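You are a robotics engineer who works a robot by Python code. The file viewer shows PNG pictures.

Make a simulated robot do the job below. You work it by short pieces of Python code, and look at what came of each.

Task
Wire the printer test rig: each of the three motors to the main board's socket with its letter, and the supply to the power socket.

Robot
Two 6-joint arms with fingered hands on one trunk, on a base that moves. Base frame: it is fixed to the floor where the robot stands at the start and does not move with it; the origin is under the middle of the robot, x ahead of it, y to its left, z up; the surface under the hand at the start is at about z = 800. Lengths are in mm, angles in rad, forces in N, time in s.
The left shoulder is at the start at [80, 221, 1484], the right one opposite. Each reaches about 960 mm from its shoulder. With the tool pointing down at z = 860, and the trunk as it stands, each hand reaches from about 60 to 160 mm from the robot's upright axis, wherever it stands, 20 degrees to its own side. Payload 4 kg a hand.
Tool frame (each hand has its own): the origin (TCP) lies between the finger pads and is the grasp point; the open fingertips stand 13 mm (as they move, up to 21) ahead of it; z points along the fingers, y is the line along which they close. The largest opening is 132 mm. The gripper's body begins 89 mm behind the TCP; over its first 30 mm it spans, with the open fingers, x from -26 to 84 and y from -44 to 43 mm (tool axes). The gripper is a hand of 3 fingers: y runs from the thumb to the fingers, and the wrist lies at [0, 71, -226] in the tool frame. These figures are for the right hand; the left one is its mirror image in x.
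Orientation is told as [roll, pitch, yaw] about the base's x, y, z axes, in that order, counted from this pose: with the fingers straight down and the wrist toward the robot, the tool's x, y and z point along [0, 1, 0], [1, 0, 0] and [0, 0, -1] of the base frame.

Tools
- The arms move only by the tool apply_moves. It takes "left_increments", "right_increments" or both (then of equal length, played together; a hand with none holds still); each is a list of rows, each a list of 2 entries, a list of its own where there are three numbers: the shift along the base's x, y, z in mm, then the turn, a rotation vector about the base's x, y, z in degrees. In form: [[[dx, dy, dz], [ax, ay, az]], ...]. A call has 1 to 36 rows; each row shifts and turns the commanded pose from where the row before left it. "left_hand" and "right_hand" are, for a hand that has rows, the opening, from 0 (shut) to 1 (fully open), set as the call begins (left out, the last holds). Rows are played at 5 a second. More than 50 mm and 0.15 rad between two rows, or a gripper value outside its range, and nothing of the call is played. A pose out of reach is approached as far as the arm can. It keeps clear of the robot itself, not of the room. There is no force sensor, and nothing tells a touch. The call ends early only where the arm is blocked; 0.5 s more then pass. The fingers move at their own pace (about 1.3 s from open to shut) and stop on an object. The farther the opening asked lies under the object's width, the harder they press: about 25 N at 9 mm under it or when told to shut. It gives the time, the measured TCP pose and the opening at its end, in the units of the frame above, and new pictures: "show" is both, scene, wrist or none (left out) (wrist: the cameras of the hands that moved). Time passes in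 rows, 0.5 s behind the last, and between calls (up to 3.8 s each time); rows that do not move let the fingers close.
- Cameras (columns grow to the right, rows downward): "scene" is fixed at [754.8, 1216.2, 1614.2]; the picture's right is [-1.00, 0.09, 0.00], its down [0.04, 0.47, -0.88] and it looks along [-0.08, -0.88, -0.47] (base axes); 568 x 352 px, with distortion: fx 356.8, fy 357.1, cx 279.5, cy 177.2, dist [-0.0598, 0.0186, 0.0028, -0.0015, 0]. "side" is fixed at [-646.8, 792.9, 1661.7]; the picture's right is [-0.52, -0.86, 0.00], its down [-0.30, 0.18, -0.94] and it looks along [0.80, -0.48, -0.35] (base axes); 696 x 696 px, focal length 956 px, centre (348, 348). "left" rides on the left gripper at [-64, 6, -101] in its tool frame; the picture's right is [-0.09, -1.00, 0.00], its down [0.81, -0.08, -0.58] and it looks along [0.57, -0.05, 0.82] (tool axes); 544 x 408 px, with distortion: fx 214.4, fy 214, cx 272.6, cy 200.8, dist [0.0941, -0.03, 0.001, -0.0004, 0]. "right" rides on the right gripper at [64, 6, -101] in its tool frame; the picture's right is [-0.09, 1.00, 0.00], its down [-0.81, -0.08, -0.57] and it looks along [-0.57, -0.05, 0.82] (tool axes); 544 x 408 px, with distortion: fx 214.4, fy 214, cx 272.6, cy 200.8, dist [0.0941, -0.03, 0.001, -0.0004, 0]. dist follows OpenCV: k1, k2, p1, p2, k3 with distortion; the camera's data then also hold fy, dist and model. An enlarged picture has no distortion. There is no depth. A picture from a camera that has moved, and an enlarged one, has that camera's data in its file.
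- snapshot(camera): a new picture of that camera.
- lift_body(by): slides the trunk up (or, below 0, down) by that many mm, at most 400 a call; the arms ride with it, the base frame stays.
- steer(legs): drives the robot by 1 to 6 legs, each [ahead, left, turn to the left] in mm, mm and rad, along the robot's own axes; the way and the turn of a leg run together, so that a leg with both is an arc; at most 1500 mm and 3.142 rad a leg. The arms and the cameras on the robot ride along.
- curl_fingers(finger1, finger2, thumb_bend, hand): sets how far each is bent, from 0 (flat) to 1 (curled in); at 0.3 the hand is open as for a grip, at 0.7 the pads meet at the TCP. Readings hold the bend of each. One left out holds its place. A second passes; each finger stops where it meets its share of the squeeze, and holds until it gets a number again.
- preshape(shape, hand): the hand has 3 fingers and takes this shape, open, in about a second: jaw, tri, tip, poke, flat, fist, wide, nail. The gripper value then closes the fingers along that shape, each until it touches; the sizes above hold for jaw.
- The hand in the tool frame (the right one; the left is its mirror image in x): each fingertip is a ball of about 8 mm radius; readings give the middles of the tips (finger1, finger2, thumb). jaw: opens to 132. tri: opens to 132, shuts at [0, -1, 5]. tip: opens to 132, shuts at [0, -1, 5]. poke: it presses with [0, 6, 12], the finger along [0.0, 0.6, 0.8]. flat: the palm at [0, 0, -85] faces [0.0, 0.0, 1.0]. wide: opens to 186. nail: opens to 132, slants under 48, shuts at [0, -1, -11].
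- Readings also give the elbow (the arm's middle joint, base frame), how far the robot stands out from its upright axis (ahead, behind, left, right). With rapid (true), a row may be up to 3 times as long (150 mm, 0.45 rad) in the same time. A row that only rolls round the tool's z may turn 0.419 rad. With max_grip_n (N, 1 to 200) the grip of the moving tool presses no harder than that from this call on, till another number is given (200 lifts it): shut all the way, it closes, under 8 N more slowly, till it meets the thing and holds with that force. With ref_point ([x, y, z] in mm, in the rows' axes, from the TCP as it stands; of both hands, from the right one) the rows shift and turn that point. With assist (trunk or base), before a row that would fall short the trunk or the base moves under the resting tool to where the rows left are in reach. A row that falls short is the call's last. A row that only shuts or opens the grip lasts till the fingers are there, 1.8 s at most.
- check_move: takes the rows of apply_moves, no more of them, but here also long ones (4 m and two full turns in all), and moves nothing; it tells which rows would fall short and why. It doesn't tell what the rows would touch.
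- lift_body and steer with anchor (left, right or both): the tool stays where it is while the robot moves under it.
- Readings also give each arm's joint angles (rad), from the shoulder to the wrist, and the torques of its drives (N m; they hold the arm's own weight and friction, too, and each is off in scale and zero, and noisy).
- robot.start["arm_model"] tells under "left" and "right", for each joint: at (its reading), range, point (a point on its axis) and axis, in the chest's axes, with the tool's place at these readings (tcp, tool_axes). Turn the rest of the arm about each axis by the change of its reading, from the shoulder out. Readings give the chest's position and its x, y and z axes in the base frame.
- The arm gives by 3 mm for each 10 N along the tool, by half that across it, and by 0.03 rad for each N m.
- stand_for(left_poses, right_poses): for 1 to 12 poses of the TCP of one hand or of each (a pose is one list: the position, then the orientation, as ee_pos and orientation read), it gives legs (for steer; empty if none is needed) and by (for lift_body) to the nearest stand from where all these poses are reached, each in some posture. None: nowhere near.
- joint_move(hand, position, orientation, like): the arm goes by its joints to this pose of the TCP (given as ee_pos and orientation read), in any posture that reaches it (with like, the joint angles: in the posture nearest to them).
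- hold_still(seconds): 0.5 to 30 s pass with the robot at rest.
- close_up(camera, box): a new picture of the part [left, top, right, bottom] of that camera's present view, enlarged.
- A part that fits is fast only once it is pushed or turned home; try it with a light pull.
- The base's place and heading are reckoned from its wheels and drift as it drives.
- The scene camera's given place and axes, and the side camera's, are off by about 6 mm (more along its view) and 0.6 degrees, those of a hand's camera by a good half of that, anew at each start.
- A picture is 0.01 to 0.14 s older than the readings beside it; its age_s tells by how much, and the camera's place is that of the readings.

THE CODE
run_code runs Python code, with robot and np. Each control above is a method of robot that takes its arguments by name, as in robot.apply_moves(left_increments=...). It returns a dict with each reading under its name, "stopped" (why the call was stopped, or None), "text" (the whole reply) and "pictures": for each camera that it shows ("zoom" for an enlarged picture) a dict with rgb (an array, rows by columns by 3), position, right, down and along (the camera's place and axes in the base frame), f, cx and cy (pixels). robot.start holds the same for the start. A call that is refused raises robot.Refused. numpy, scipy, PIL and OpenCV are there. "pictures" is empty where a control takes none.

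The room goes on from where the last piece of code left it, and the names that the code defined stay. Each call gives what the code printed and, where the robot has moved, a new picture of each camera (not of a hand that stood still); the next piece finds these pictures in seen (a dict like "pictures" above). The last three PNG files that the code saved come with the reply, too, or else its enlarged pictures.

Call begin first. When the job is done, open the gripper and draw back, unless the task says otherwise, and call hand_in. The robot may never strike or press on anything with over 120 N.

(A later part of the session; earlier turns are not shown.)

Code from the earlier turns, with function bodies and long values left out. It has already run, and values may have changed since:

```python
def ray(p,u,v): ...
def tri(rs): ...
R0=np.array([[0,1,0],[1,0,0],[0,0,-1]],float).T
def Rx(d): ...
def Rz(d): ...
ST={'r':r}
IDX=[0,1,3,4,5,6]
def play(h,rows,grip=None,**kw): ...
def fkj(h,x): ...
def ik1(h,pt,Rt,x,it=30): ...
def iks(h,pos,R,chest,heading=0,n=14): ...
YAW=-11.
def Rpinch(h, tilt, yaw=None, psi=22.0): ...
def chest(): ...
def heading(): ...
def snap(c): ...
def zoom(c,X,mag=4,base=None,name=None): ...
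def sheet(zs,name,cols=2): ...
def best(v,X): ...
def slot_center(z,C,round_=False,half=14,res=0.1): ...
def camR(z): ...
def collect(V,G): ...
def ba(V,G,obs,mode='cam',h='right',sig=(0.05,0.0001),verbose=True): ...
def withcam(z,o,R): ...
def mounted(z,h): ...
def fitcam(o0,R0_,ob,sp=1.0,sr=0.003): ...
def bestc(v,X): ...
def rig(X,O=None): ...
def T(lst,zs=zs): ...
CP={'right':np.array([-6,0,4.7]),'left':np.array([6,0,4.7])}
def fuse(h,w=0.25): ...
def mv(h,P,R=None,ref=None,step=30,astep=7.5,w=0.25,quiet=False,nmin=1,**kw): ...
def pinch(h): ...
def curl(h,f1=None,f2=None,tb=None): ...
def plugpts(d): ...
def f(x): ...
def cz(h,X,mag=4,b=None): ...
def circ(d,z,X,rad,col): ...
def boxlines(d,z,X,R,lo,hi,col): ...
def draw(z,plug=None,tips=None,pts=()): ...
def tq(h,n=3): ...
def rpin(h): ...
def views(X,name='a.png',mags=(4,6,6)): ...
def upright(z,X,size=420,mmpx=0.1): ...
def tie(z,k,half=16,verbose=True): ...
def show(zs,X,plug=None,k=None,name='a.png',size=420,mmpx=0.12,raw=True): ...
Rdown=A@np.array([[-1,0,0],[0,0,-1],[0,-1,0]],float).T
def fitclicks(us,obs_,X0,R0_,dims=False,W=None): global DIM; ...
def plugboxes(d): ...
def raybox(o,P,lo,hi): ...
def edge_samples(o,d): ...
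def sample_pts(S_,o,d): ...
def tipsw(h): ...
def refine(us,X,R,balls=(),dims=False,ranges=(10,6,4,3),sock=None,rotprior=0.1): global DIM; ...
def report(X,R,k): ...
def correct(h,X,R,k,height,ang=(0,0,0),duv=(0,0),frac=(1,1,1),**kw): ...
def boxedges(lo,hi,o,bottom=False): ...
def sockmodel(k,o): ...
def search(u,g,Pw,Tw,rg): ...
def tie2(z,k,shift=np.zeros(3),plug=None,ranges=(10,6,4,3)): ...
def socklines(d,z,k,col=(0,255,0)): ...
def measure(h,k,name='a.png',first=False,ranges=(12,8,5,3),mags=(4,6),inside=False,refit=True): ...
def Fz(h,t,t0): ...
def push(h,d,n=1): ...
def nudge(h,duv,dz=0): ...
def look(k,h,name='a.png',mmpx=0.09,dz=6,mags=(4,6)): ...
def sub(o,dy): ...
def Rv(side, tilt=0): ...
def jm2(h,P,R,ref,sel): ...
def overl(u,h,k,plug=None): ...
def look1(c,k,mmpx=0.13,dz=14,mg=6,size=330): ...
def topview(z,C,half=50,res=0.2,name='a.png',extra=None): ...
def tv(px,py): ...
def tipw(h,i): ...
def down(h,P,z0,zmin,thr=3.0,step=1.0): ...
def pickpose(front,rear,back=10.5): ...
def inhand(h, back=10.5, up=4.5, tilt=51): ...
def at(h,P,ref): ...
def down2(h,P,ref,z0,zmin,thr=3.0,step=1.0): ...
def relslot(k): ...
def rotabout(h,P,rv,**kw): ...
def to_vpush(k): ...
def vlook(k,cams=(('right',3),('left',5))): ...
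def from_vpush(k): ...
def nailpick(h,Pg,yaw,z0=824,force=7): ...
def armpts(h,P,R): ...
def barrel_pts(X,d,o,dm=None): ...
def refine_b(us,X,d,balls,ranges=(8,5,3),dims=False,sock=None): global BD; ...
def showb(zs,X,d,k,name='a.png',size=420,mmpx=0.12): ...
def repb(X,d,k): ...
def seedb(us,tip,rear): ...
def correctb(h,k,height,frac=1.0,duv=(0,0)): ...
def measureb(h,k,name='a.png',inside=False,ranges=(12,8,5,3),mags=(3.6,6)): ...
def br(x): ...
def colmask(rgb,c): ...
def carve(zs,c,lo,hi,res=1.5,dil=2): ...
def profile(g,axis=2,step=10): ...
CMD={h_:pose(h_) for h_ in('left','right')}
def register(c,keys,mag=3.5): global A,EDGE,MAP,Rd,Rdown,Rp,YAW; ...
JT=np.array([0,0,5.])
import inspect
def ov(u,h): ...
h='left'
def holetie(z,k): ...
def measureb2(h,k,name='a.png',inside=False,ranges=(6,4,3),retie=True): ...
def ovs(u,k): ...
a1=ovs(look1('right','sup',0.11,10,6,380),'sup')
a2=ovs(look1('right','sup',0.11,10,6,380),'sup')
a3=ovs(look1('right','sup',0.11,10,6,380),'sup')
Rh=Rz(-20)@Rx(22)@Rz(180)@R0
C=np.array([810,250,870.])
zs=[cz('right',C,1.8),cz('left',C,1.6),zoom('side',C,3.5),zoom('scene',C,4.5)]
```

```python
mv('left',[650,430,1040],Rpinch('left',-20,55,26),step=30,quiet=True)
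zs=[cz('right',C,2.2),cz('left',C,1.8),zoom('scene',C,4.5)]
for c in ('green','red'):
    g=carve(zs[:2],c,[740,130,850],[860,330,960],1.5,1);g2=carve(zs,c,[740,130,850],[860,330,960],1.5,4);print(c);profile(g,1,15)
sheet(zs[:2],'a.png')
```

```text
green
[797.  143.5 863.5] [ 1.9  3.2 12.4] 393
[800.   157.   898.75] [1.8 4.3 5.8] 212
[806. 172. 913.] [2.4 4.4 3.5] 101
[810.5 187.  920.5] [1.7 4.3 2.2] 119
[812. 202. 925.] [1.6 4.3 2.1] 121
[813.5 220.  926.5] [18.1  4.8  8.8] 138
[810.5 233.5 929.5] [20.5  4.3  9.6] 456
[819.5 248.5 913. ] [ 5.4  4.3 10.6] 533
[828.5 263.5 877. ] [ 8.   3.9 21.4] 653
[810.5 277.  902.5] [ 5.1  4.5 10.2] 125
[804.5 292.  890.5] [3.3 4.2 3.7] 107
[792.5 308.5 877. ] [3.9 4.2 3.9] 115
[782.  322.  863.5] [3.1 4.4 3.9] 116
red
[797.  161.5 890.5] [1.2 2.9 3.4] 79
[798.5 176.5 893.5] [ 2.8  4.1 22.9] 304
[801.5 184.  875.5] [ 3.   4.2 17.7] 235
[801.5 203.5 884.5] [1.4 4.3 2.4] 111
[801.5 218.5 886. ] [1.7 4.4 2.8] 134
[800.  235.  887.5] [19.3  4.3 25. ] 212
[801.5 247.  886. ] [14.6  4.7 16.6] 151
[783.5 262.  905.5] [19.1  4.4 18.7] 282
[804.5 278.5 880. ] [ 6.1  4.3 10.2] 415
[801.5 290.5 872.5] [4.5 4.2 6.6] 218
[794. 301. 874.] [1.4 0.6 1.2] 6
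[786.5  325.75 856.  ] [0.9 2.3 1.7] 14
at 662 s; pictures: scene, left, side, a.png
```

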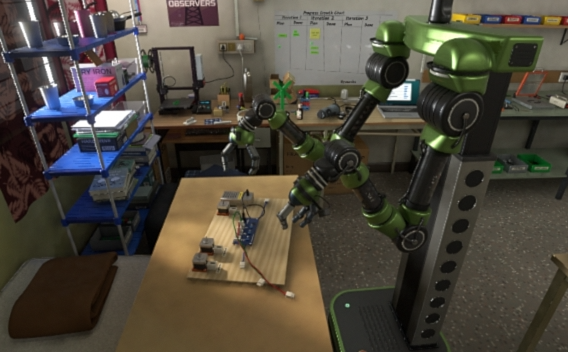

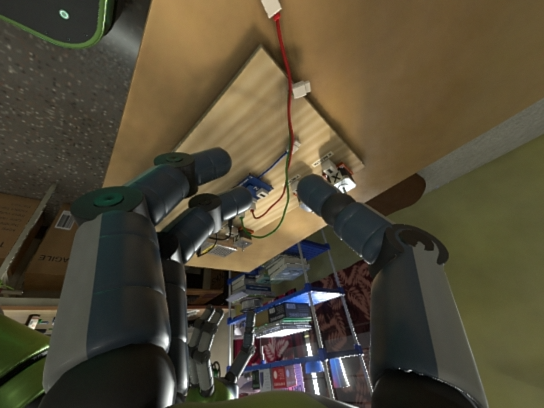

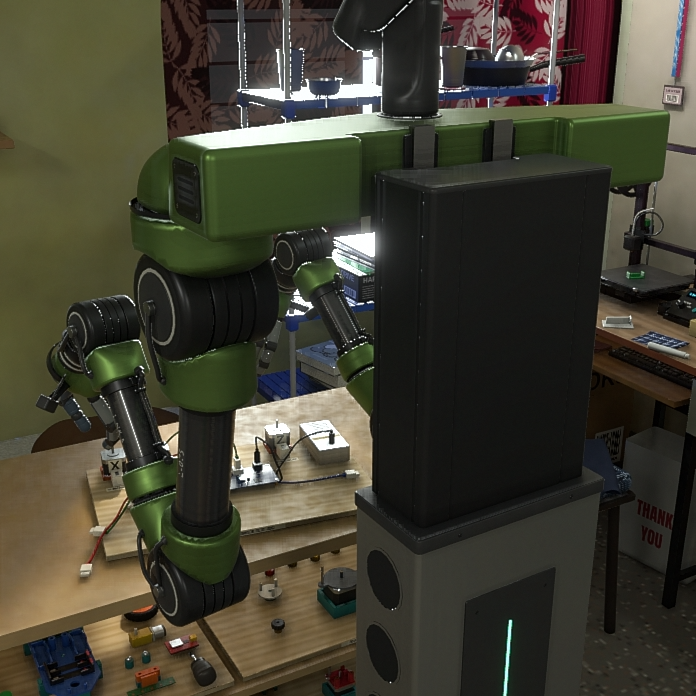

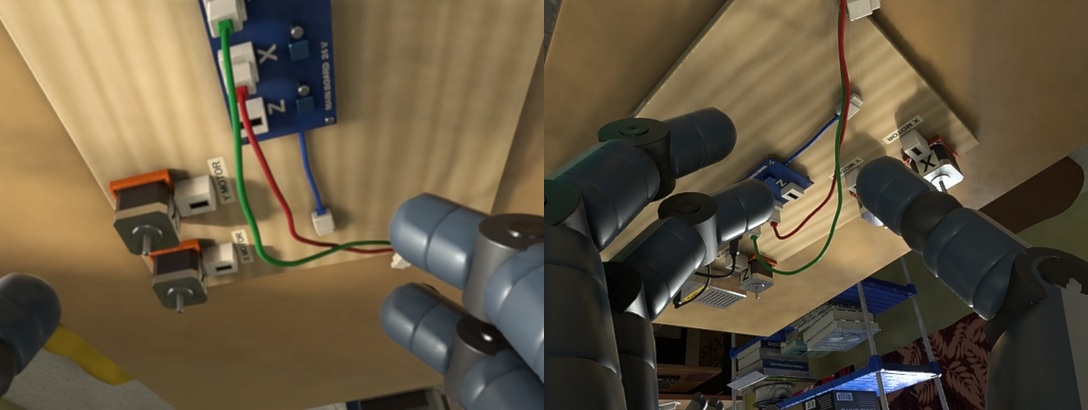

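```python
h='right'
Rh=Rz(-12)@Rx(22)@Rz(180)@R0
play(h,[[[0,0,0],[0,0,0]]],grip=0.3,max_grip_n=5)
mv(h,[808,180,975],Rh,ref=JT,step=20,quiet=True)
mv(h,[812,207,909],Rh,ref=JT,step=10)
a1=snap('right')
play(h,[[[0,0,0],[0,0,0]]],grip=0.0,max_grip_n=5)
mv(h,[810,205,945],Rh,ref=JT,step=8)
sheet([a1,snap('right'),cz('left',[790,260,880],1.8),zoom('scene',[790,280,870],4)],'a.png')
```

```text
right pinch [813.08 212.54 911.44] read-cmd [-0.21  0.83 -0.34] q [-0.335, 0.389, 0.0, 1.593, -0.093, -1.208, -2.463]
right pinch [811.28 210.44 947.49] read-cmd [ 0.59  0.43 -0.14] q [-0.332, 0.415, 0.0, 1.663, -0.087, -1.304, -2.475]
at 671 s; pictures: scene, right, side, a.png
```

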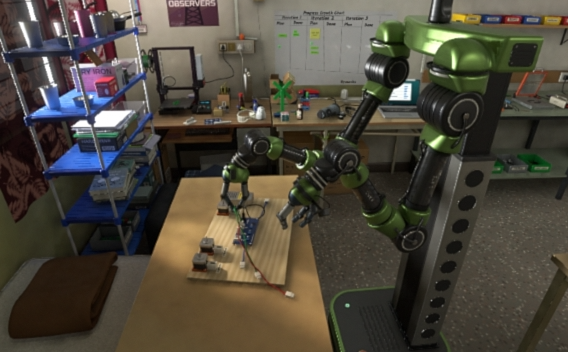

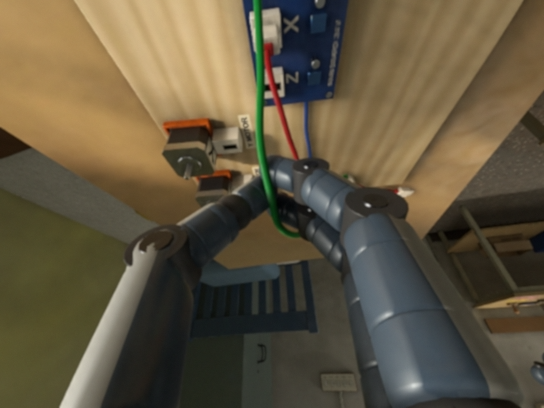

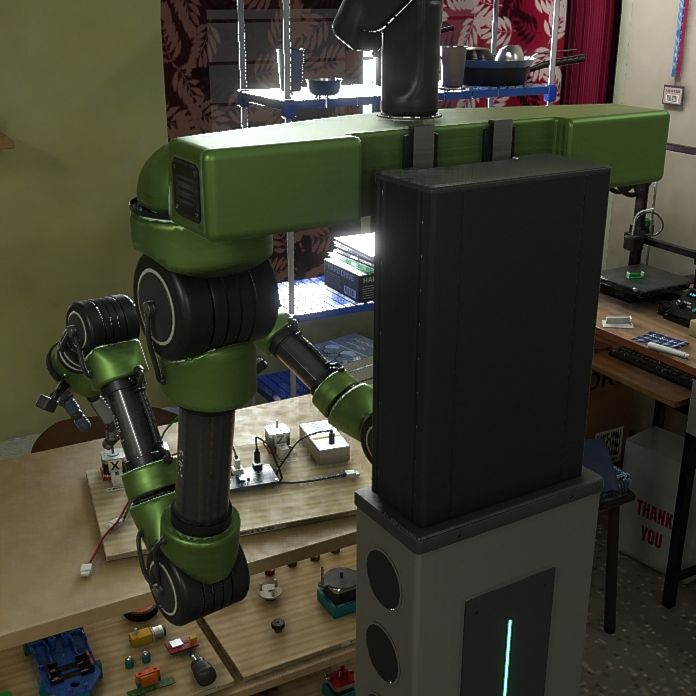

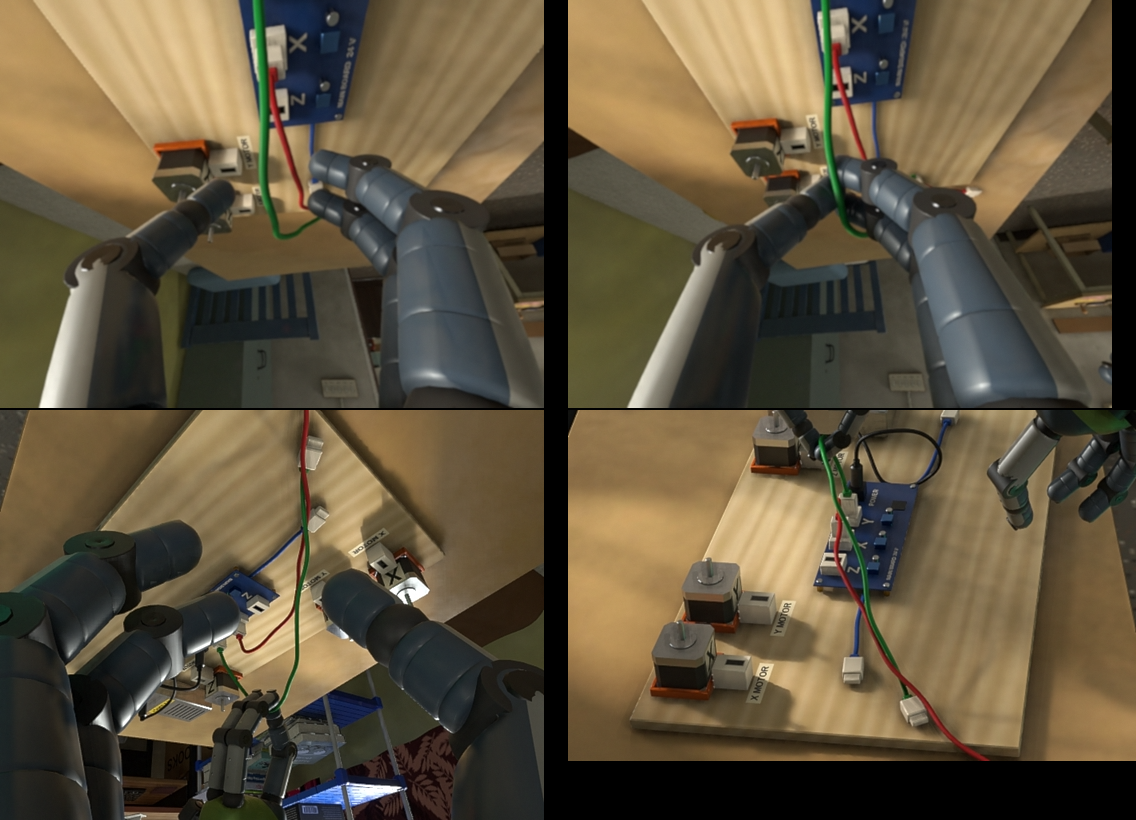

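```python
ims=[]
for P in ([808,205,975],[806,205,1005],[804,210,1035]):
    mv(h,P,ref=JT,step=5,quiet=True)
    ims+=[zoom('scene',[790,300,880],4),cz('left',[780,320,860],2.5)]
sheet(ims[0::2]+ims[1::2],'a.png',3)
```

```text
at 680 s; pictures: scene, right, side, a.png
```

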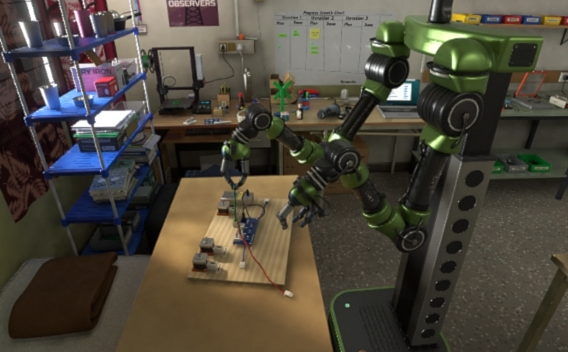

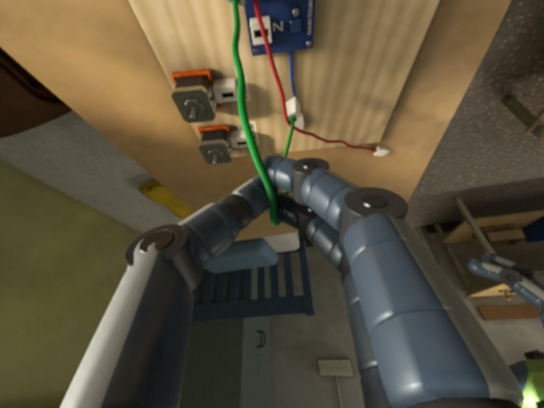

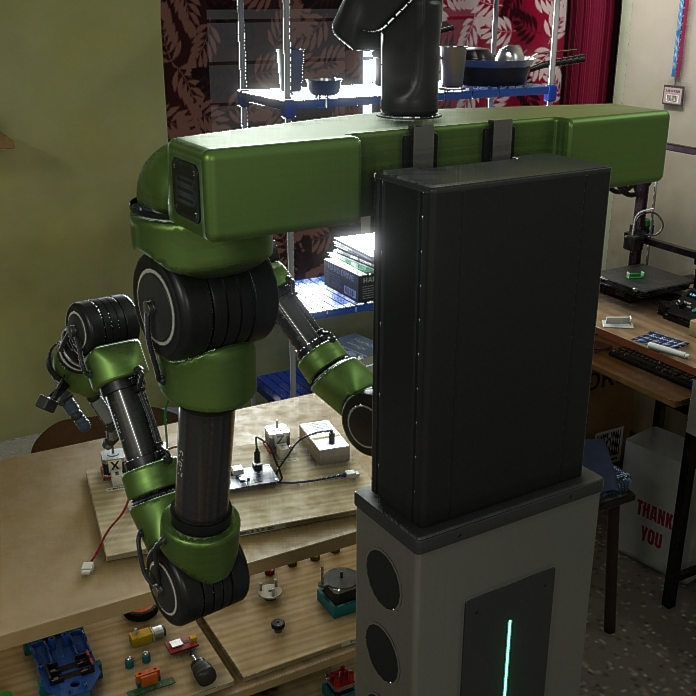

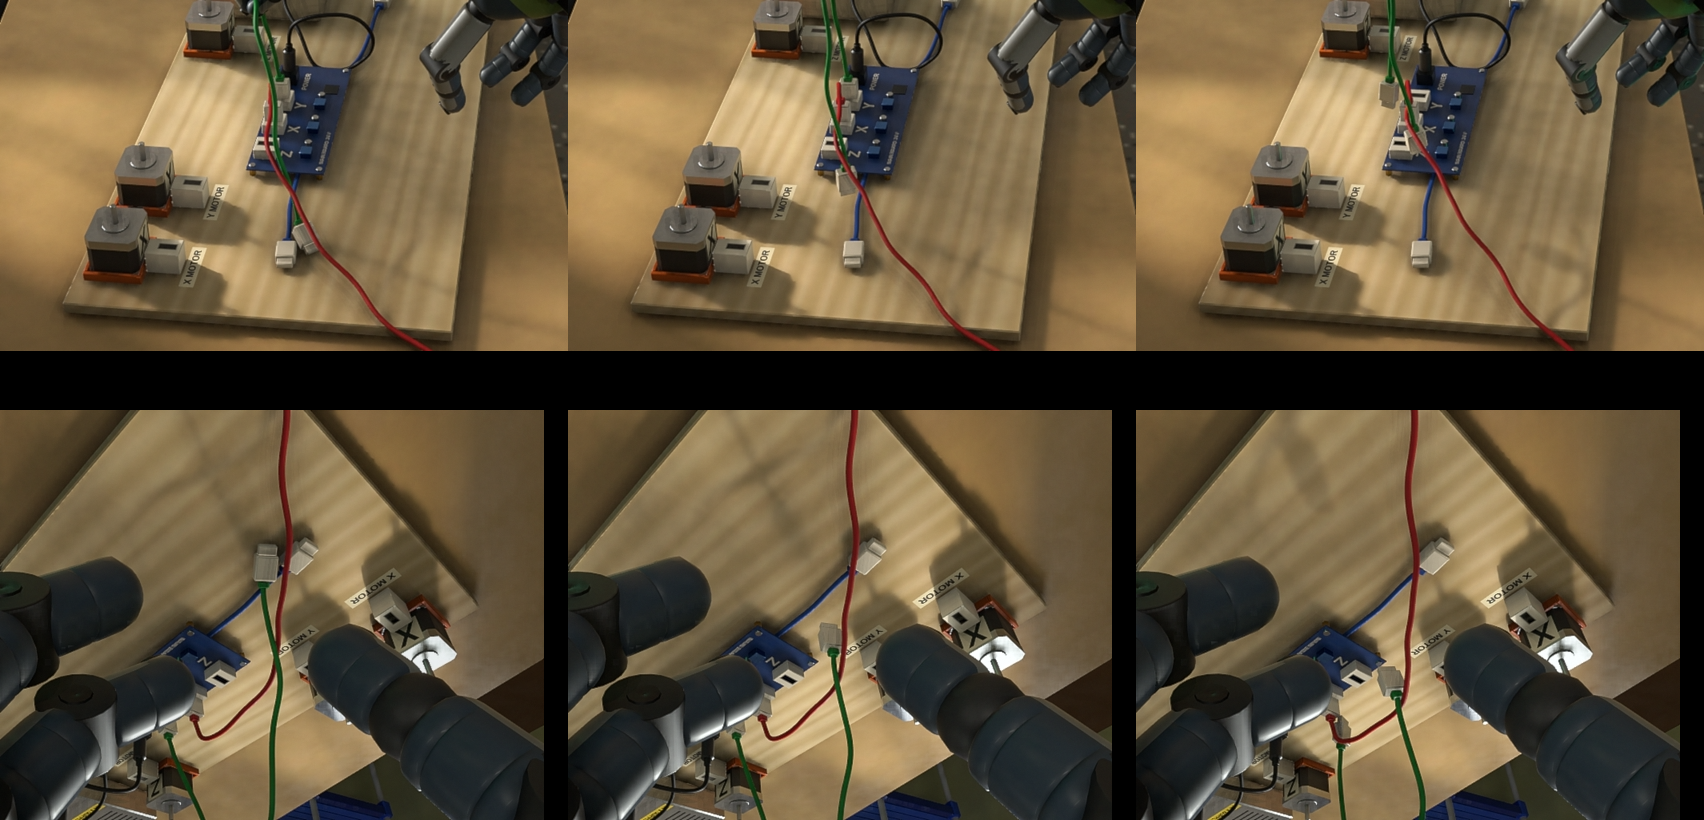

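```python
robot.hold_still(seconds=3)
C=np.array([805,220,880.])
zs=[cz('right',[805,200,870],1.6),cz('left',C,3.5),zoom('scene',C,6),cz('right',pinch('right'),2.5)]
sheet(zs,'a.png',2)
print(ST['r']['right_fingertips'],ST['r']['right_bend'])
```

```text
[[11.8, 1.7, 6.5], [-11.8, 3.9, 5.1], [0.0, -4.9, 4.4]] [0.72, 0.72, 0.7]
at 683 s; pictures: scene, side, a.png
```

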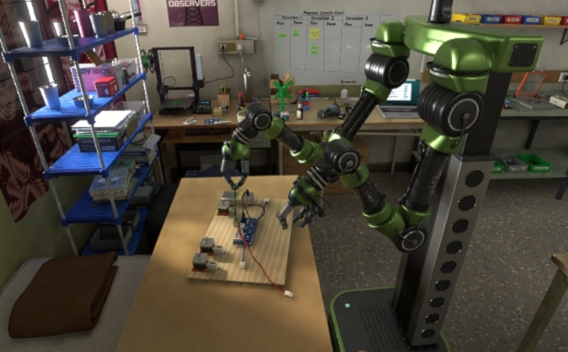

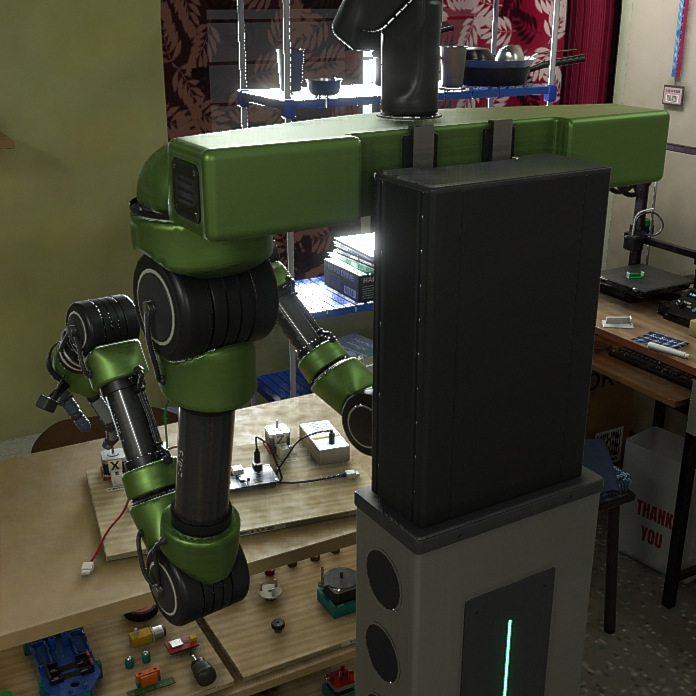

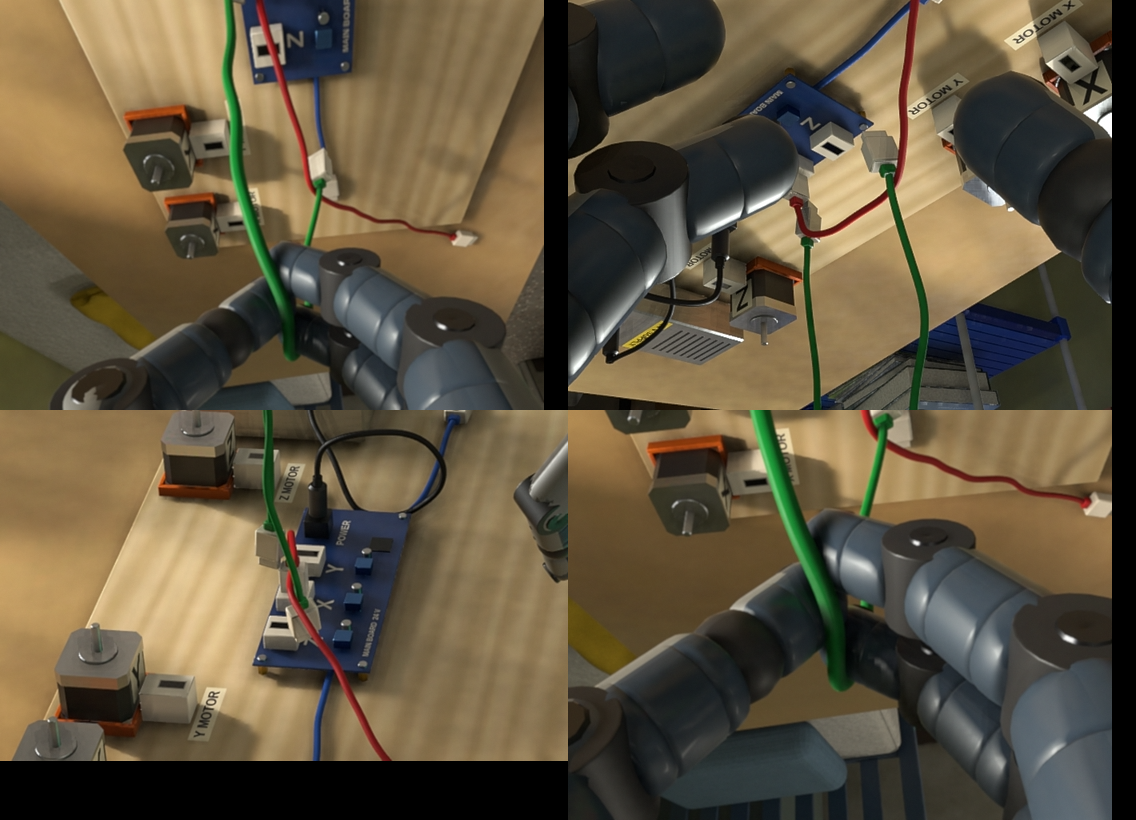

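```python
B,e=tri([ray(zs[0],320,183),ray(zs[1],320,170)]);print('ball end',B,e)
S,e=tri([ray(zs[2],268,117),ray(zs[1],239,243)]);print('stiff end',S,e)
z2=[cz('right',B,4),cz('left',B,6),zoom('scene',B,6)]
g=carve([zs[0],zs[1]],'red',[760,190,840],[840,330,930],1.0,1);profile(g,1,12)
sheet([upright(z,B,450,0.15) for z in z2],'a.png',3)
```

```text
ball end [795.19 275.11 894.11] [1.48, 1.48]
stiff end [815.23 167.13 878.31] [4.54, 4.54]
[801. 190. 881.] [1.  0.5 4.3] 60
[801.  197.  886.5] [1.5 3.5 2.9] 324
[800. 209. 893.] [1.4 3.4 2.3] 290
[799. 222. 898.] [1.4 3.5 2.1] 278
[798. 234. 901.] [1.4 3.5 2.2] 319
[799. 245. 902.] [1.4 3.4 2. ] 297
[800. 258. 903.] [1.4 3.4 2. ] 305
[797.5 273.  907. ] [8.4 4.  9.6] 356
[803. 283. 880.] [ 9.3  3.5 23.3] 1902
[802. 291. 872.] [ 5.9  3.3 20. ] 1280
[785. 305. 884.] [3.3 3.5 3.4] 553
[778. 318. 877.] [2.8 3.5 4.7] 674
[775. 327. 870.] [2.7 1.7 4.7] 410
at 683 s; pictures: a.png
```

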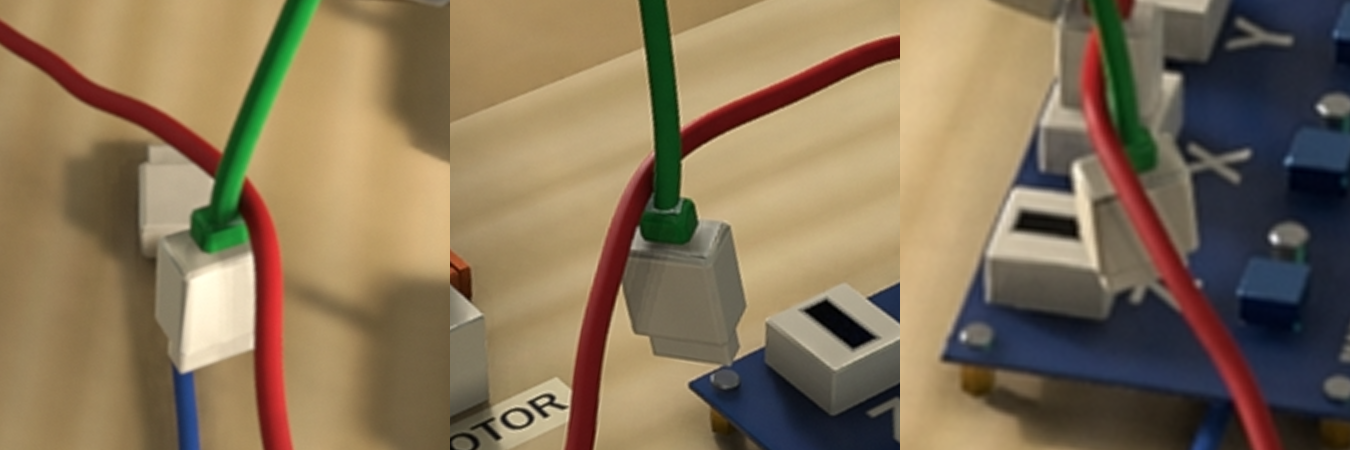

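```python
P0=CMD[h][0]+CMD[h][1]@JT
mv(h,P0+[-20,-8,-8],Rz(16)@Rh,ref=JT,step=4,astep=2.5)
a1=cz('left',[780,260,890],3.5)
mv(h,P0+[-22,-8,50],ref=JT,step=8,quiet=True)
a2=cz('left',[780,260,920],3)
robot.hold_still(seconds=2)
sheet([a1,a2,zoom('scene',[790,260,920],4)],'a.png',3)
```

```text
right pinch [ 783.53  207.31 1029.39] read-cmd [ 0.75 -1.06 -0.93] q [-0.286, 0.494, 0.0, 1.806, 0.147, -1.529, -2.733]
at 690 s; pictures: scene, right, side, a.png
```

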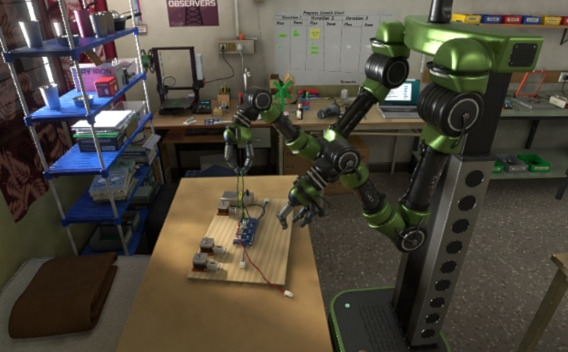

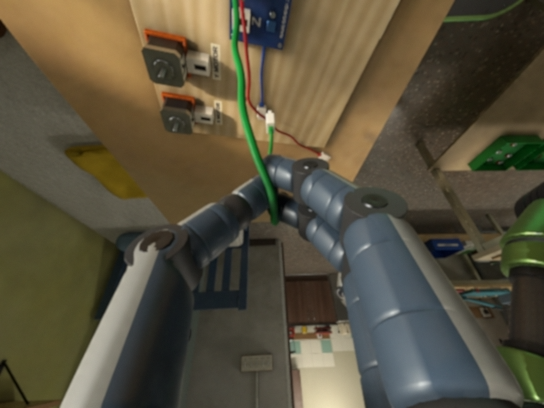

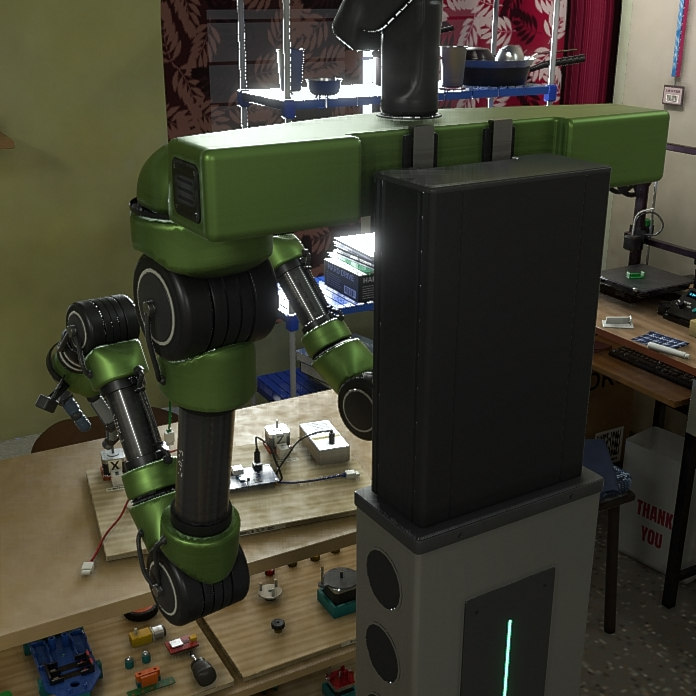

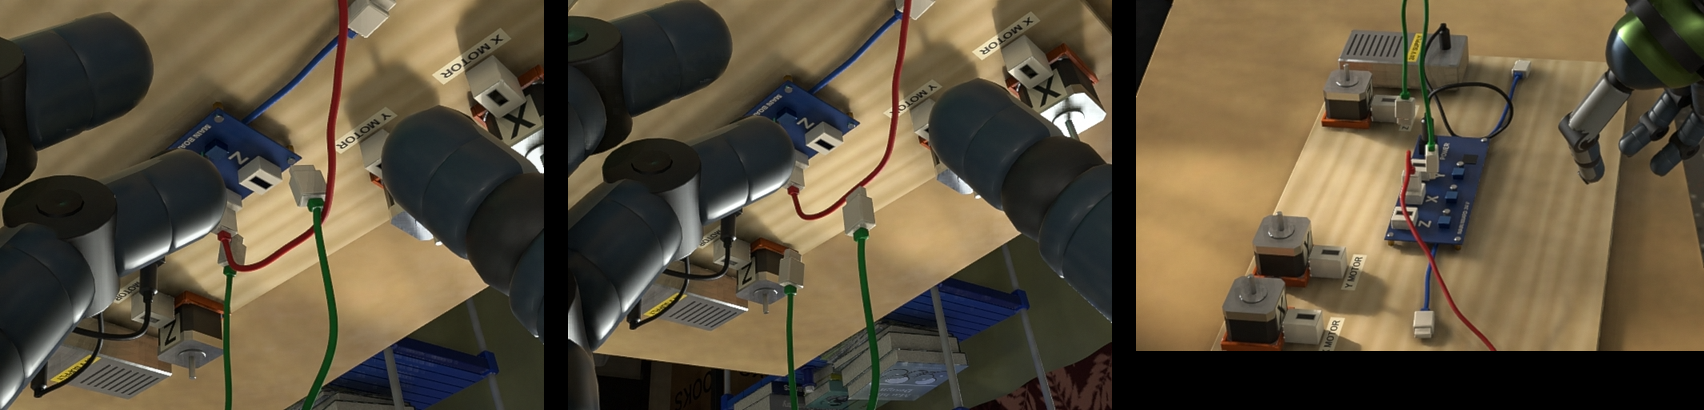

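```python
mv(h,[735,220,1100],Rz(-20)@Rx(15)@Rz(180)@R0,ref=JT,step=8,astep=3)
robot.hold_still(seconds=4)
C=np.array([745,290,945.])
zs=[cz('right',C,4),cz('left',C,3),zoom('scene',C,6)]
us=[upright(z,C,450,0.2) for z in zs];sheet(us,'a.png',3)
```

```text
right pinch [ 736.47  225.78 1102.09] read-cmd [-1.96  1.62  0.97] q [-0.497, 0.569, 0.0, 1.995, -0.372, -1.871, -2.445]
at 696 s; pictures: scene, right, side, a.png
```

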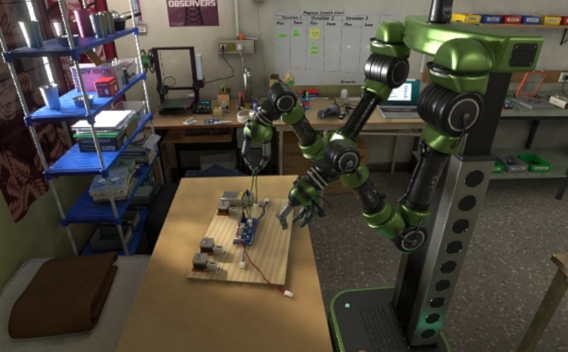

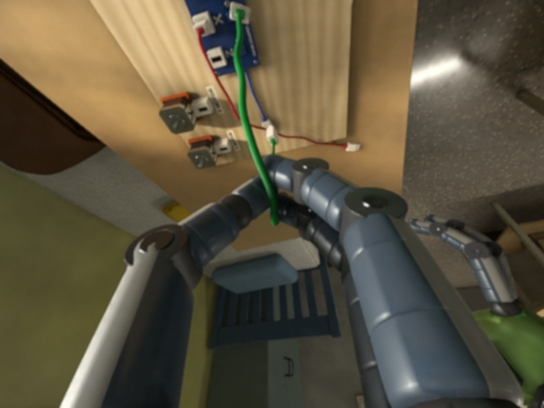

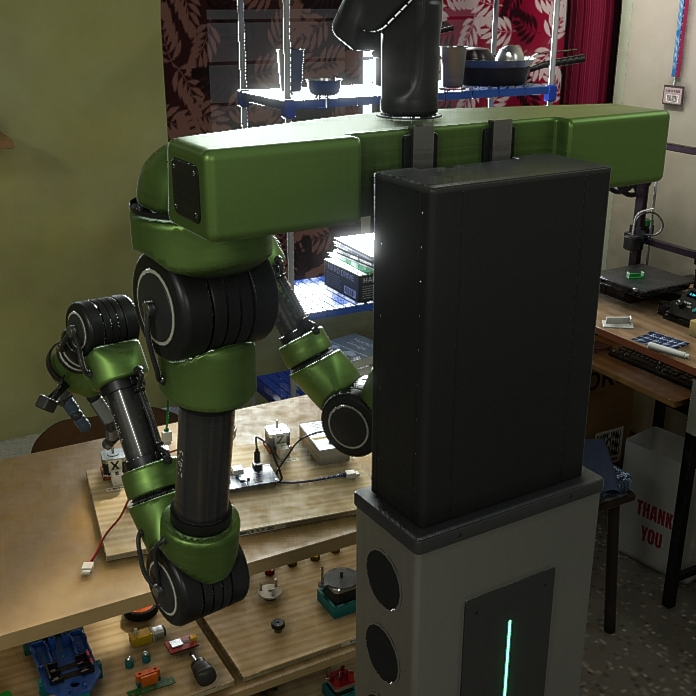

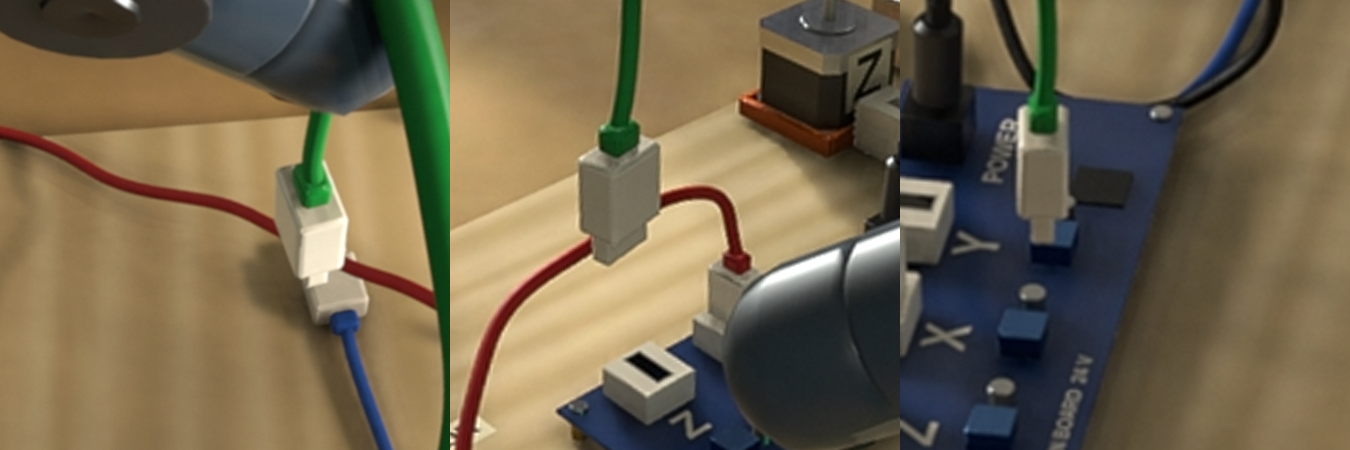

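```python
def hangfit(zs,X0,yaw0,name='a.png',ranges=(14,9,6,4,3),balls=()):
    # yaw0: heading of the wide-face normal
    R=Rz(yaw0-YAW-90)@Rdown
    us=[upright(z,X0,500,0.11) for z in zs]
    X,R=refine(us,X0,R,balls,ranges=ranges,rotprior=0.3)
    n=R[:,2];yw=(np.degrees(np.arctan2(n[1],n[0]))+45)%180-45
    print('X',X,'normal yaw',yw.round(1),'axis',R[:,1])
    show(zs,X+[0,0,8],(X,R),None,name,400,0.12,raw=False);return X,R,yw
print(Rdown)
T,e=tri([ray(us[0],314,192),ray(us[1],170,137)]);print(T,e)
Xg,Rg,yw=hangfit(zs[:2],T-[0,0,22],2)
for y in (285,200,120,50):
  for yaw in (0,10,20):
    R_=Rpinch('left',-30,yaw,28.7);print(y,yaw,[np.round(x,2).tolist() for x in iks('left',np.array([730,y,950])-R_@CP['left'],R_,chest(),heading(),n=8) if x[4]<0])
```

```text
[[-0.98  0.   -0.19]
 [ 0.19  0.   -0.98]
 [ 0.   -1.    0.  ]]
[761.85 285.01 956.94] [0.43, 0.43]
edges [125, 163] median res px 0.34 
X [762.27 285.9  936.84] normal yaw -1.7 axis [ 0.02  0.   -1.  ]
285 0 [[0.05, 0.2, 1.89, 0.77, -1.36, 2.9]]
285 10 []
285 20 []
200 0 []
200 10 []
200 20 [[-0.24, 0.11, 2.0, 0.26, -1.11, -2.86]]
120 0 []
120 10 [[-0.37, 0.21, 1.87, 0.3, -1.09, -2.91]]
120 20 [[-0.42, 0.17, 1.92, 0.08, -1.06, -2.68]]
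50 0 []
50 10 [[-0.51, 0.28, 1.77, 0.17, -1.03, -2.78]]
50 20 [[-0.57, 0.25, 1.81, -0.06, -1.03, -2.54]]
at 696 s; pictures: a.png
```

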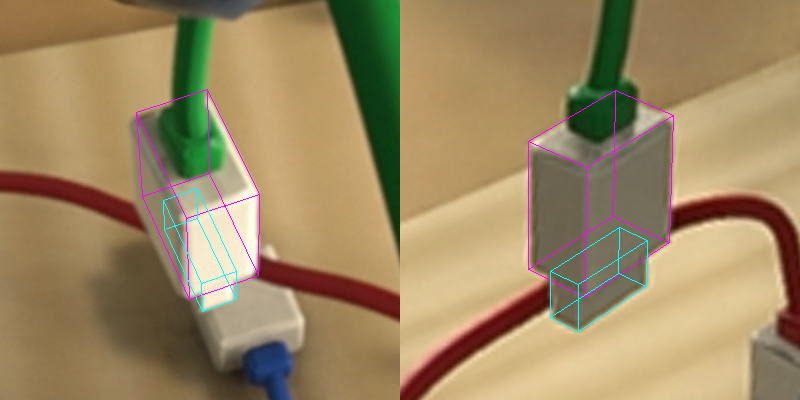

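```python
h='left'
Pg=Xg+[0,0,12]
R1=Rpinch(h,-30,33,28.7)
curl(h,0.55,0.61,0.62)
mv(h,Pg+Rz(33)@[0,70,25],R1,step=20,quiet=True)
mv(h,Pg+Rz(33)@[0,20,0],R1,step=12,quiet=True)
mv(h,Pg,R1,step=5)
curl(h,None,0.65,0.66);curl(h,None,0.672,0.68)
zs=[cz('left',Pg,3),cz('right',Pg,4)];i1=[ov(upright(z,Pg,400,0.14),h) for z in zs]
mv(h,Pg,Rpinch(h,-30,70,28.7),astep=3)
zs=[cz('left',Pg,3),cz('right',Pg,4)];i2=[ov(upright(z,Pg,400,0.14),h) for z in zs]
curl(h,None,0.63,0.64);robot.hold_still(seconds=3)
zs=[cz('left',Pg,3),cz('right',Pg,4)];i3=[ov(upright(z,Pg,400,0.14),h) for z in zs]
sheet([i1[0],i2[0],i3[0],i1[1],i2[1],i3[1]],'a.png',3)
```

```text
left tips [[-11.7, 33.7, 4.9], [11.6, 23.0, 5.4], [0.4, -21.7, 4.0]] [0.55, 0.61, 0.62]
left pinch [762.15 286.18 948.8 ] read-cmd [-0.42  1.13 -0.18] q [-0.089, 0.094, 0.0, 2.026, 0.183, -1.098, -2.789]
left tips [[-11.7, 33.7, 4.9], [12.4, 15.6, 5.0], [0.7, -15.6, 3.7]] [0.55, 0.65, 0.66]
left tips [[-11.7, 33.7, 4.9], [12.1, 13.3, 5.4], [0.2, -13.0, 4.2]] [0.55, 0.67, 0.68]
left pinch [761.95 285.66 948.89] read-cmd [-1.26 -0.97  0.22] q [-0.361, 0.075, 0.0, 2.049, -0.642, -1.286, -1.977]
left tips [[-11.7, 33.7, 4.9], [12.2, 18.6, 5.2], [0.9, -18.9, 3.8]] [0.55, 0.63, 0.64]
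at 712 s; pictures: scene, left, side, a.png
```

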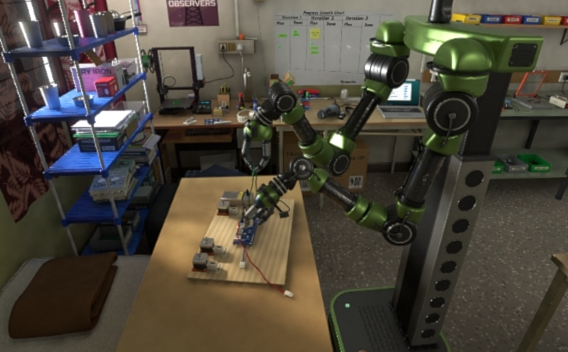

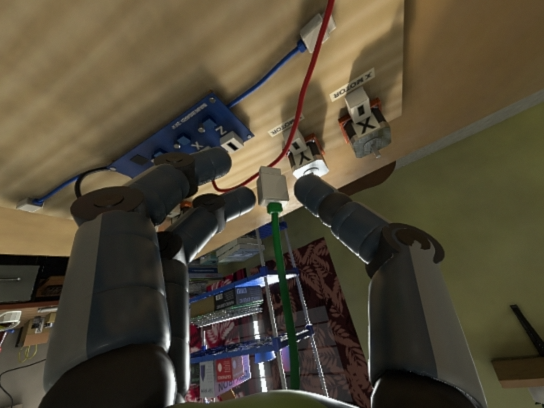

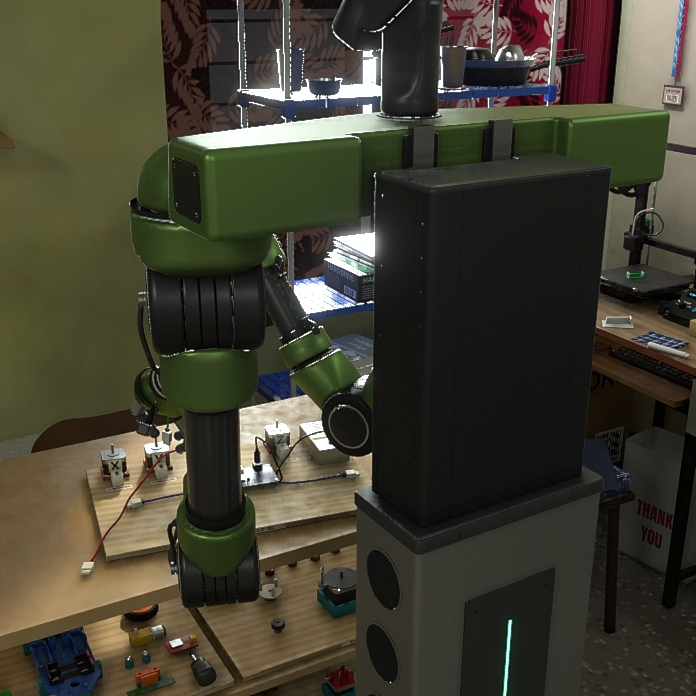

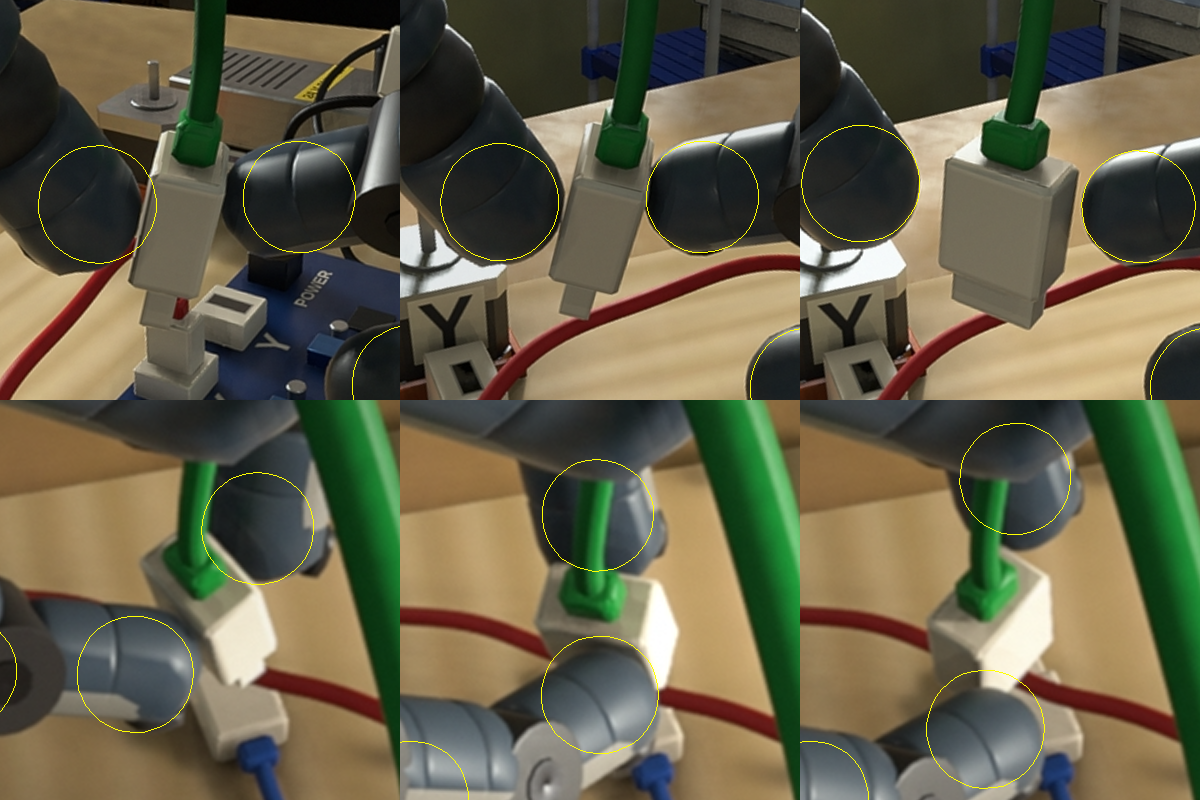

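```python
robot.hold_still(seconds=4)
zs=[cz('left',Pg,3),cz('right',Pg,4)]
Xg,Rg,yw=hangfit(zs,Xg,122,name='b.png',balls=tipsw(h),ranges=(20,14,9,6,4,3))
sheet([ov(upright(z,Pg,400,0.14),h) for z in zs],'a.png',2);print(pinch(h),rpin(h))
```

```text
edges [143, 74] median res px 0.42 
X [761.55 286.11 937.51] normal yaw 119.3 axis [ 0.05  0.1  -0.99]
[761.95 285.66 948.89] [761.19 285.02 949.23]
at 716 s; pictures: scene, side, b.png, a.png
```

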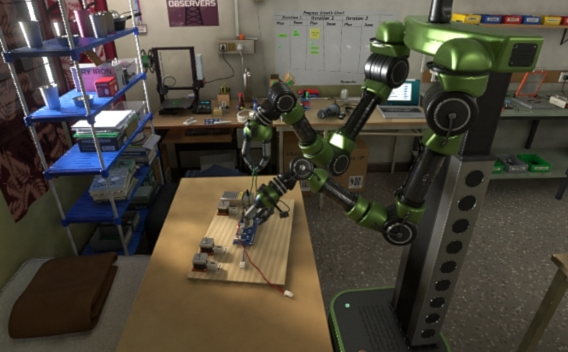

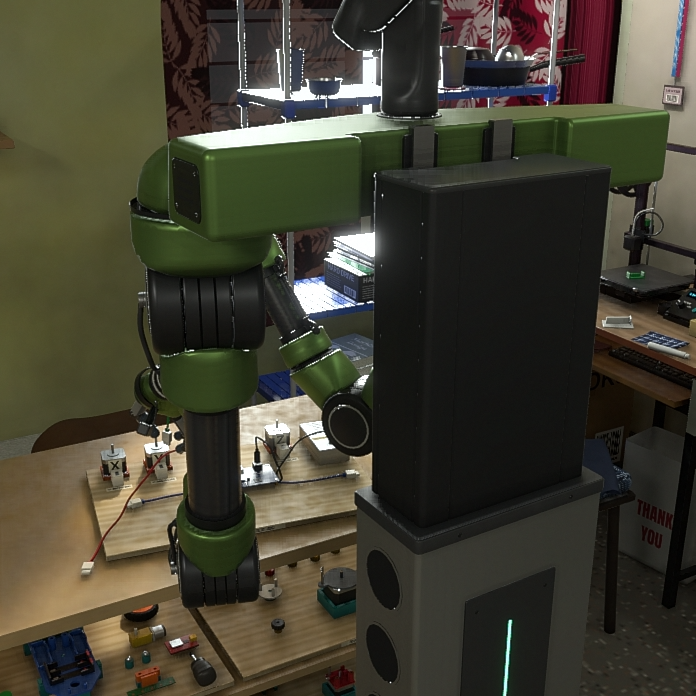

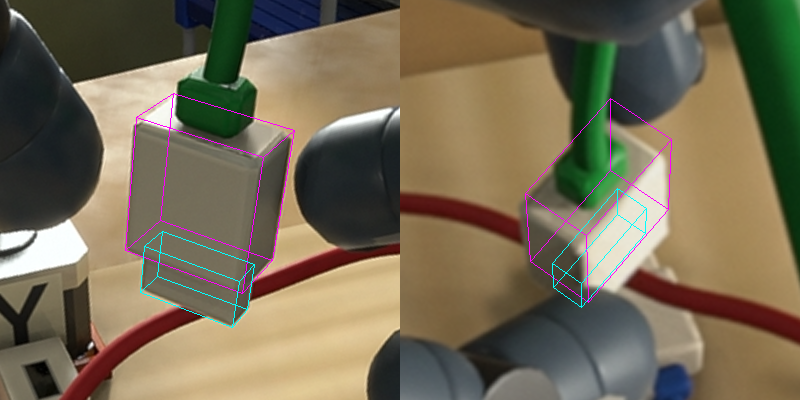

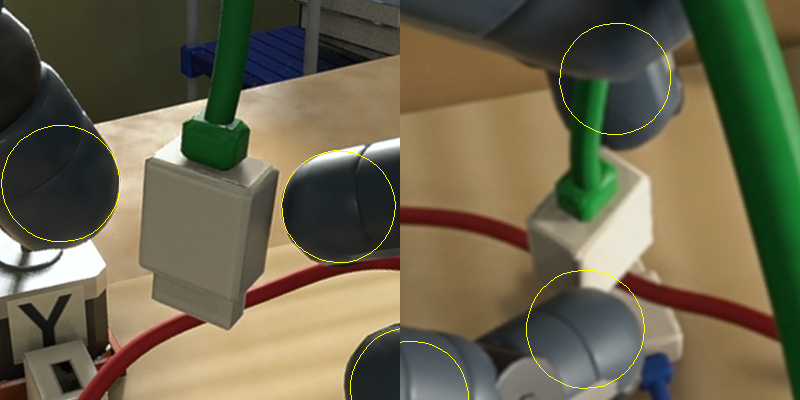

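```python
def segd(a,b,c,d):
    t=np.linspace(0,1,15)[:,None];P=a+(b-a)*t;Q=c+(d-c)*t
    return np.linalg.norm(P[:,None]-Q[None],axis=2).min()
def caps(h,p,R,x0=None):
    C_=Rz(heading());x0=np.array(ST['r'][h+'_joint angles'])[IDX] if x0 is None else x0
    x=ik1(h,C_.T@(p-chest()),C_.T@R,x0)
    if x is None: return None,None
    J=fkj(h,x)[3]@C_.T+chest();s=1 if h=='right' else -1;T=lambda *v:p+R@np.array([s*v[0],v[1],v[2]],float)
    return x,dict(upper=(J[1],J[2],55),fore=(J[2],J[4],45),wrist=(J[4],T(0,0,-190),48),palm=(T(0,0,-170),T(0,0,-110),42),cam=(T(30,0,-130),T(70,6,-108),22),
      fing=(T(0,38,-80),T(0,45,-30),26),thumb=(T(0,-35,-80),T(0,-42,-30),14),tip=(T(0,30,-15),T(0,-30,-15),22))
def clear(pl,Rl_,pr,Rr_,xl=None,xr=None):
    xl,a=caps('left',pl,Rl_,xl);xr,b=caps('right',pr,Rr_,xr)
    if a is None or b is None: return 'no ik',a is None,b is None
    o=sorted((round(segd(u[0],u[1],w[0],w[1])-u[2]-w[2]),k,l) for k,u in a.items() for l,w in b.items())
    return o[:2],xl.round(2).tolist(),xr.round(2).tolist()
x,cp=caps('left',*CMD['left']);print(fkj('left',x)[3].round(0),CMD['left'][0]-chest())
for yaw in (70,85,100,119):
    R_=Rpinch('left',-30,yaw,28.7);print(yaw,clear(Pg-R_@CP['left'],R_,*CMD['right']))
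sheet([snap('scene')],'a.png',1)
```

```text
[[  74.  217.  104.]
 [  75.  218.    1.]
 [ 139.  196. -370.]
 [ 245.  157. -346.]
 [ 432.   88. -226.]
 [ 488.  110. -261.]] [ 587.45   95.63 -403.97]
70 ([(20, 'wrist', 'fing'), (32, 'fore', 'fing')], [-0.35, 0.08, 2.03, -0.63, -1.28, -1.97], [-0.5, 0.57, 1.97, -0.37, -1.86, -2.44])
85 ([(-5, 'wrist', 'fing'), (11, 'fore', 'fing')], [-0.44, 0.13, 1.96, -0.86, -1.47, -1.74], [-0.5, 0.57, 1.97, -0.37, -1.86, -2.44])
100 ([(-27, 'wrist', 'fing'), (-11, 'wrist', 'tip')], [-0.5, 0.21, 1.86, -1.02, -1.69, -1.55], [-0.5, 0.57, 1.97, -0.37, -1.86, -2.44])
119 ([(-48, 'wrist', 'fing'), (-35, 'wrist', 'tip')], [-0.54, 0.34, 1.68, -1.14, -1.95, -1.35], [-0.5, 0.57, 1.97, -0.37, -1.86, -2.44])
at 716 s; pictures: a.png
```

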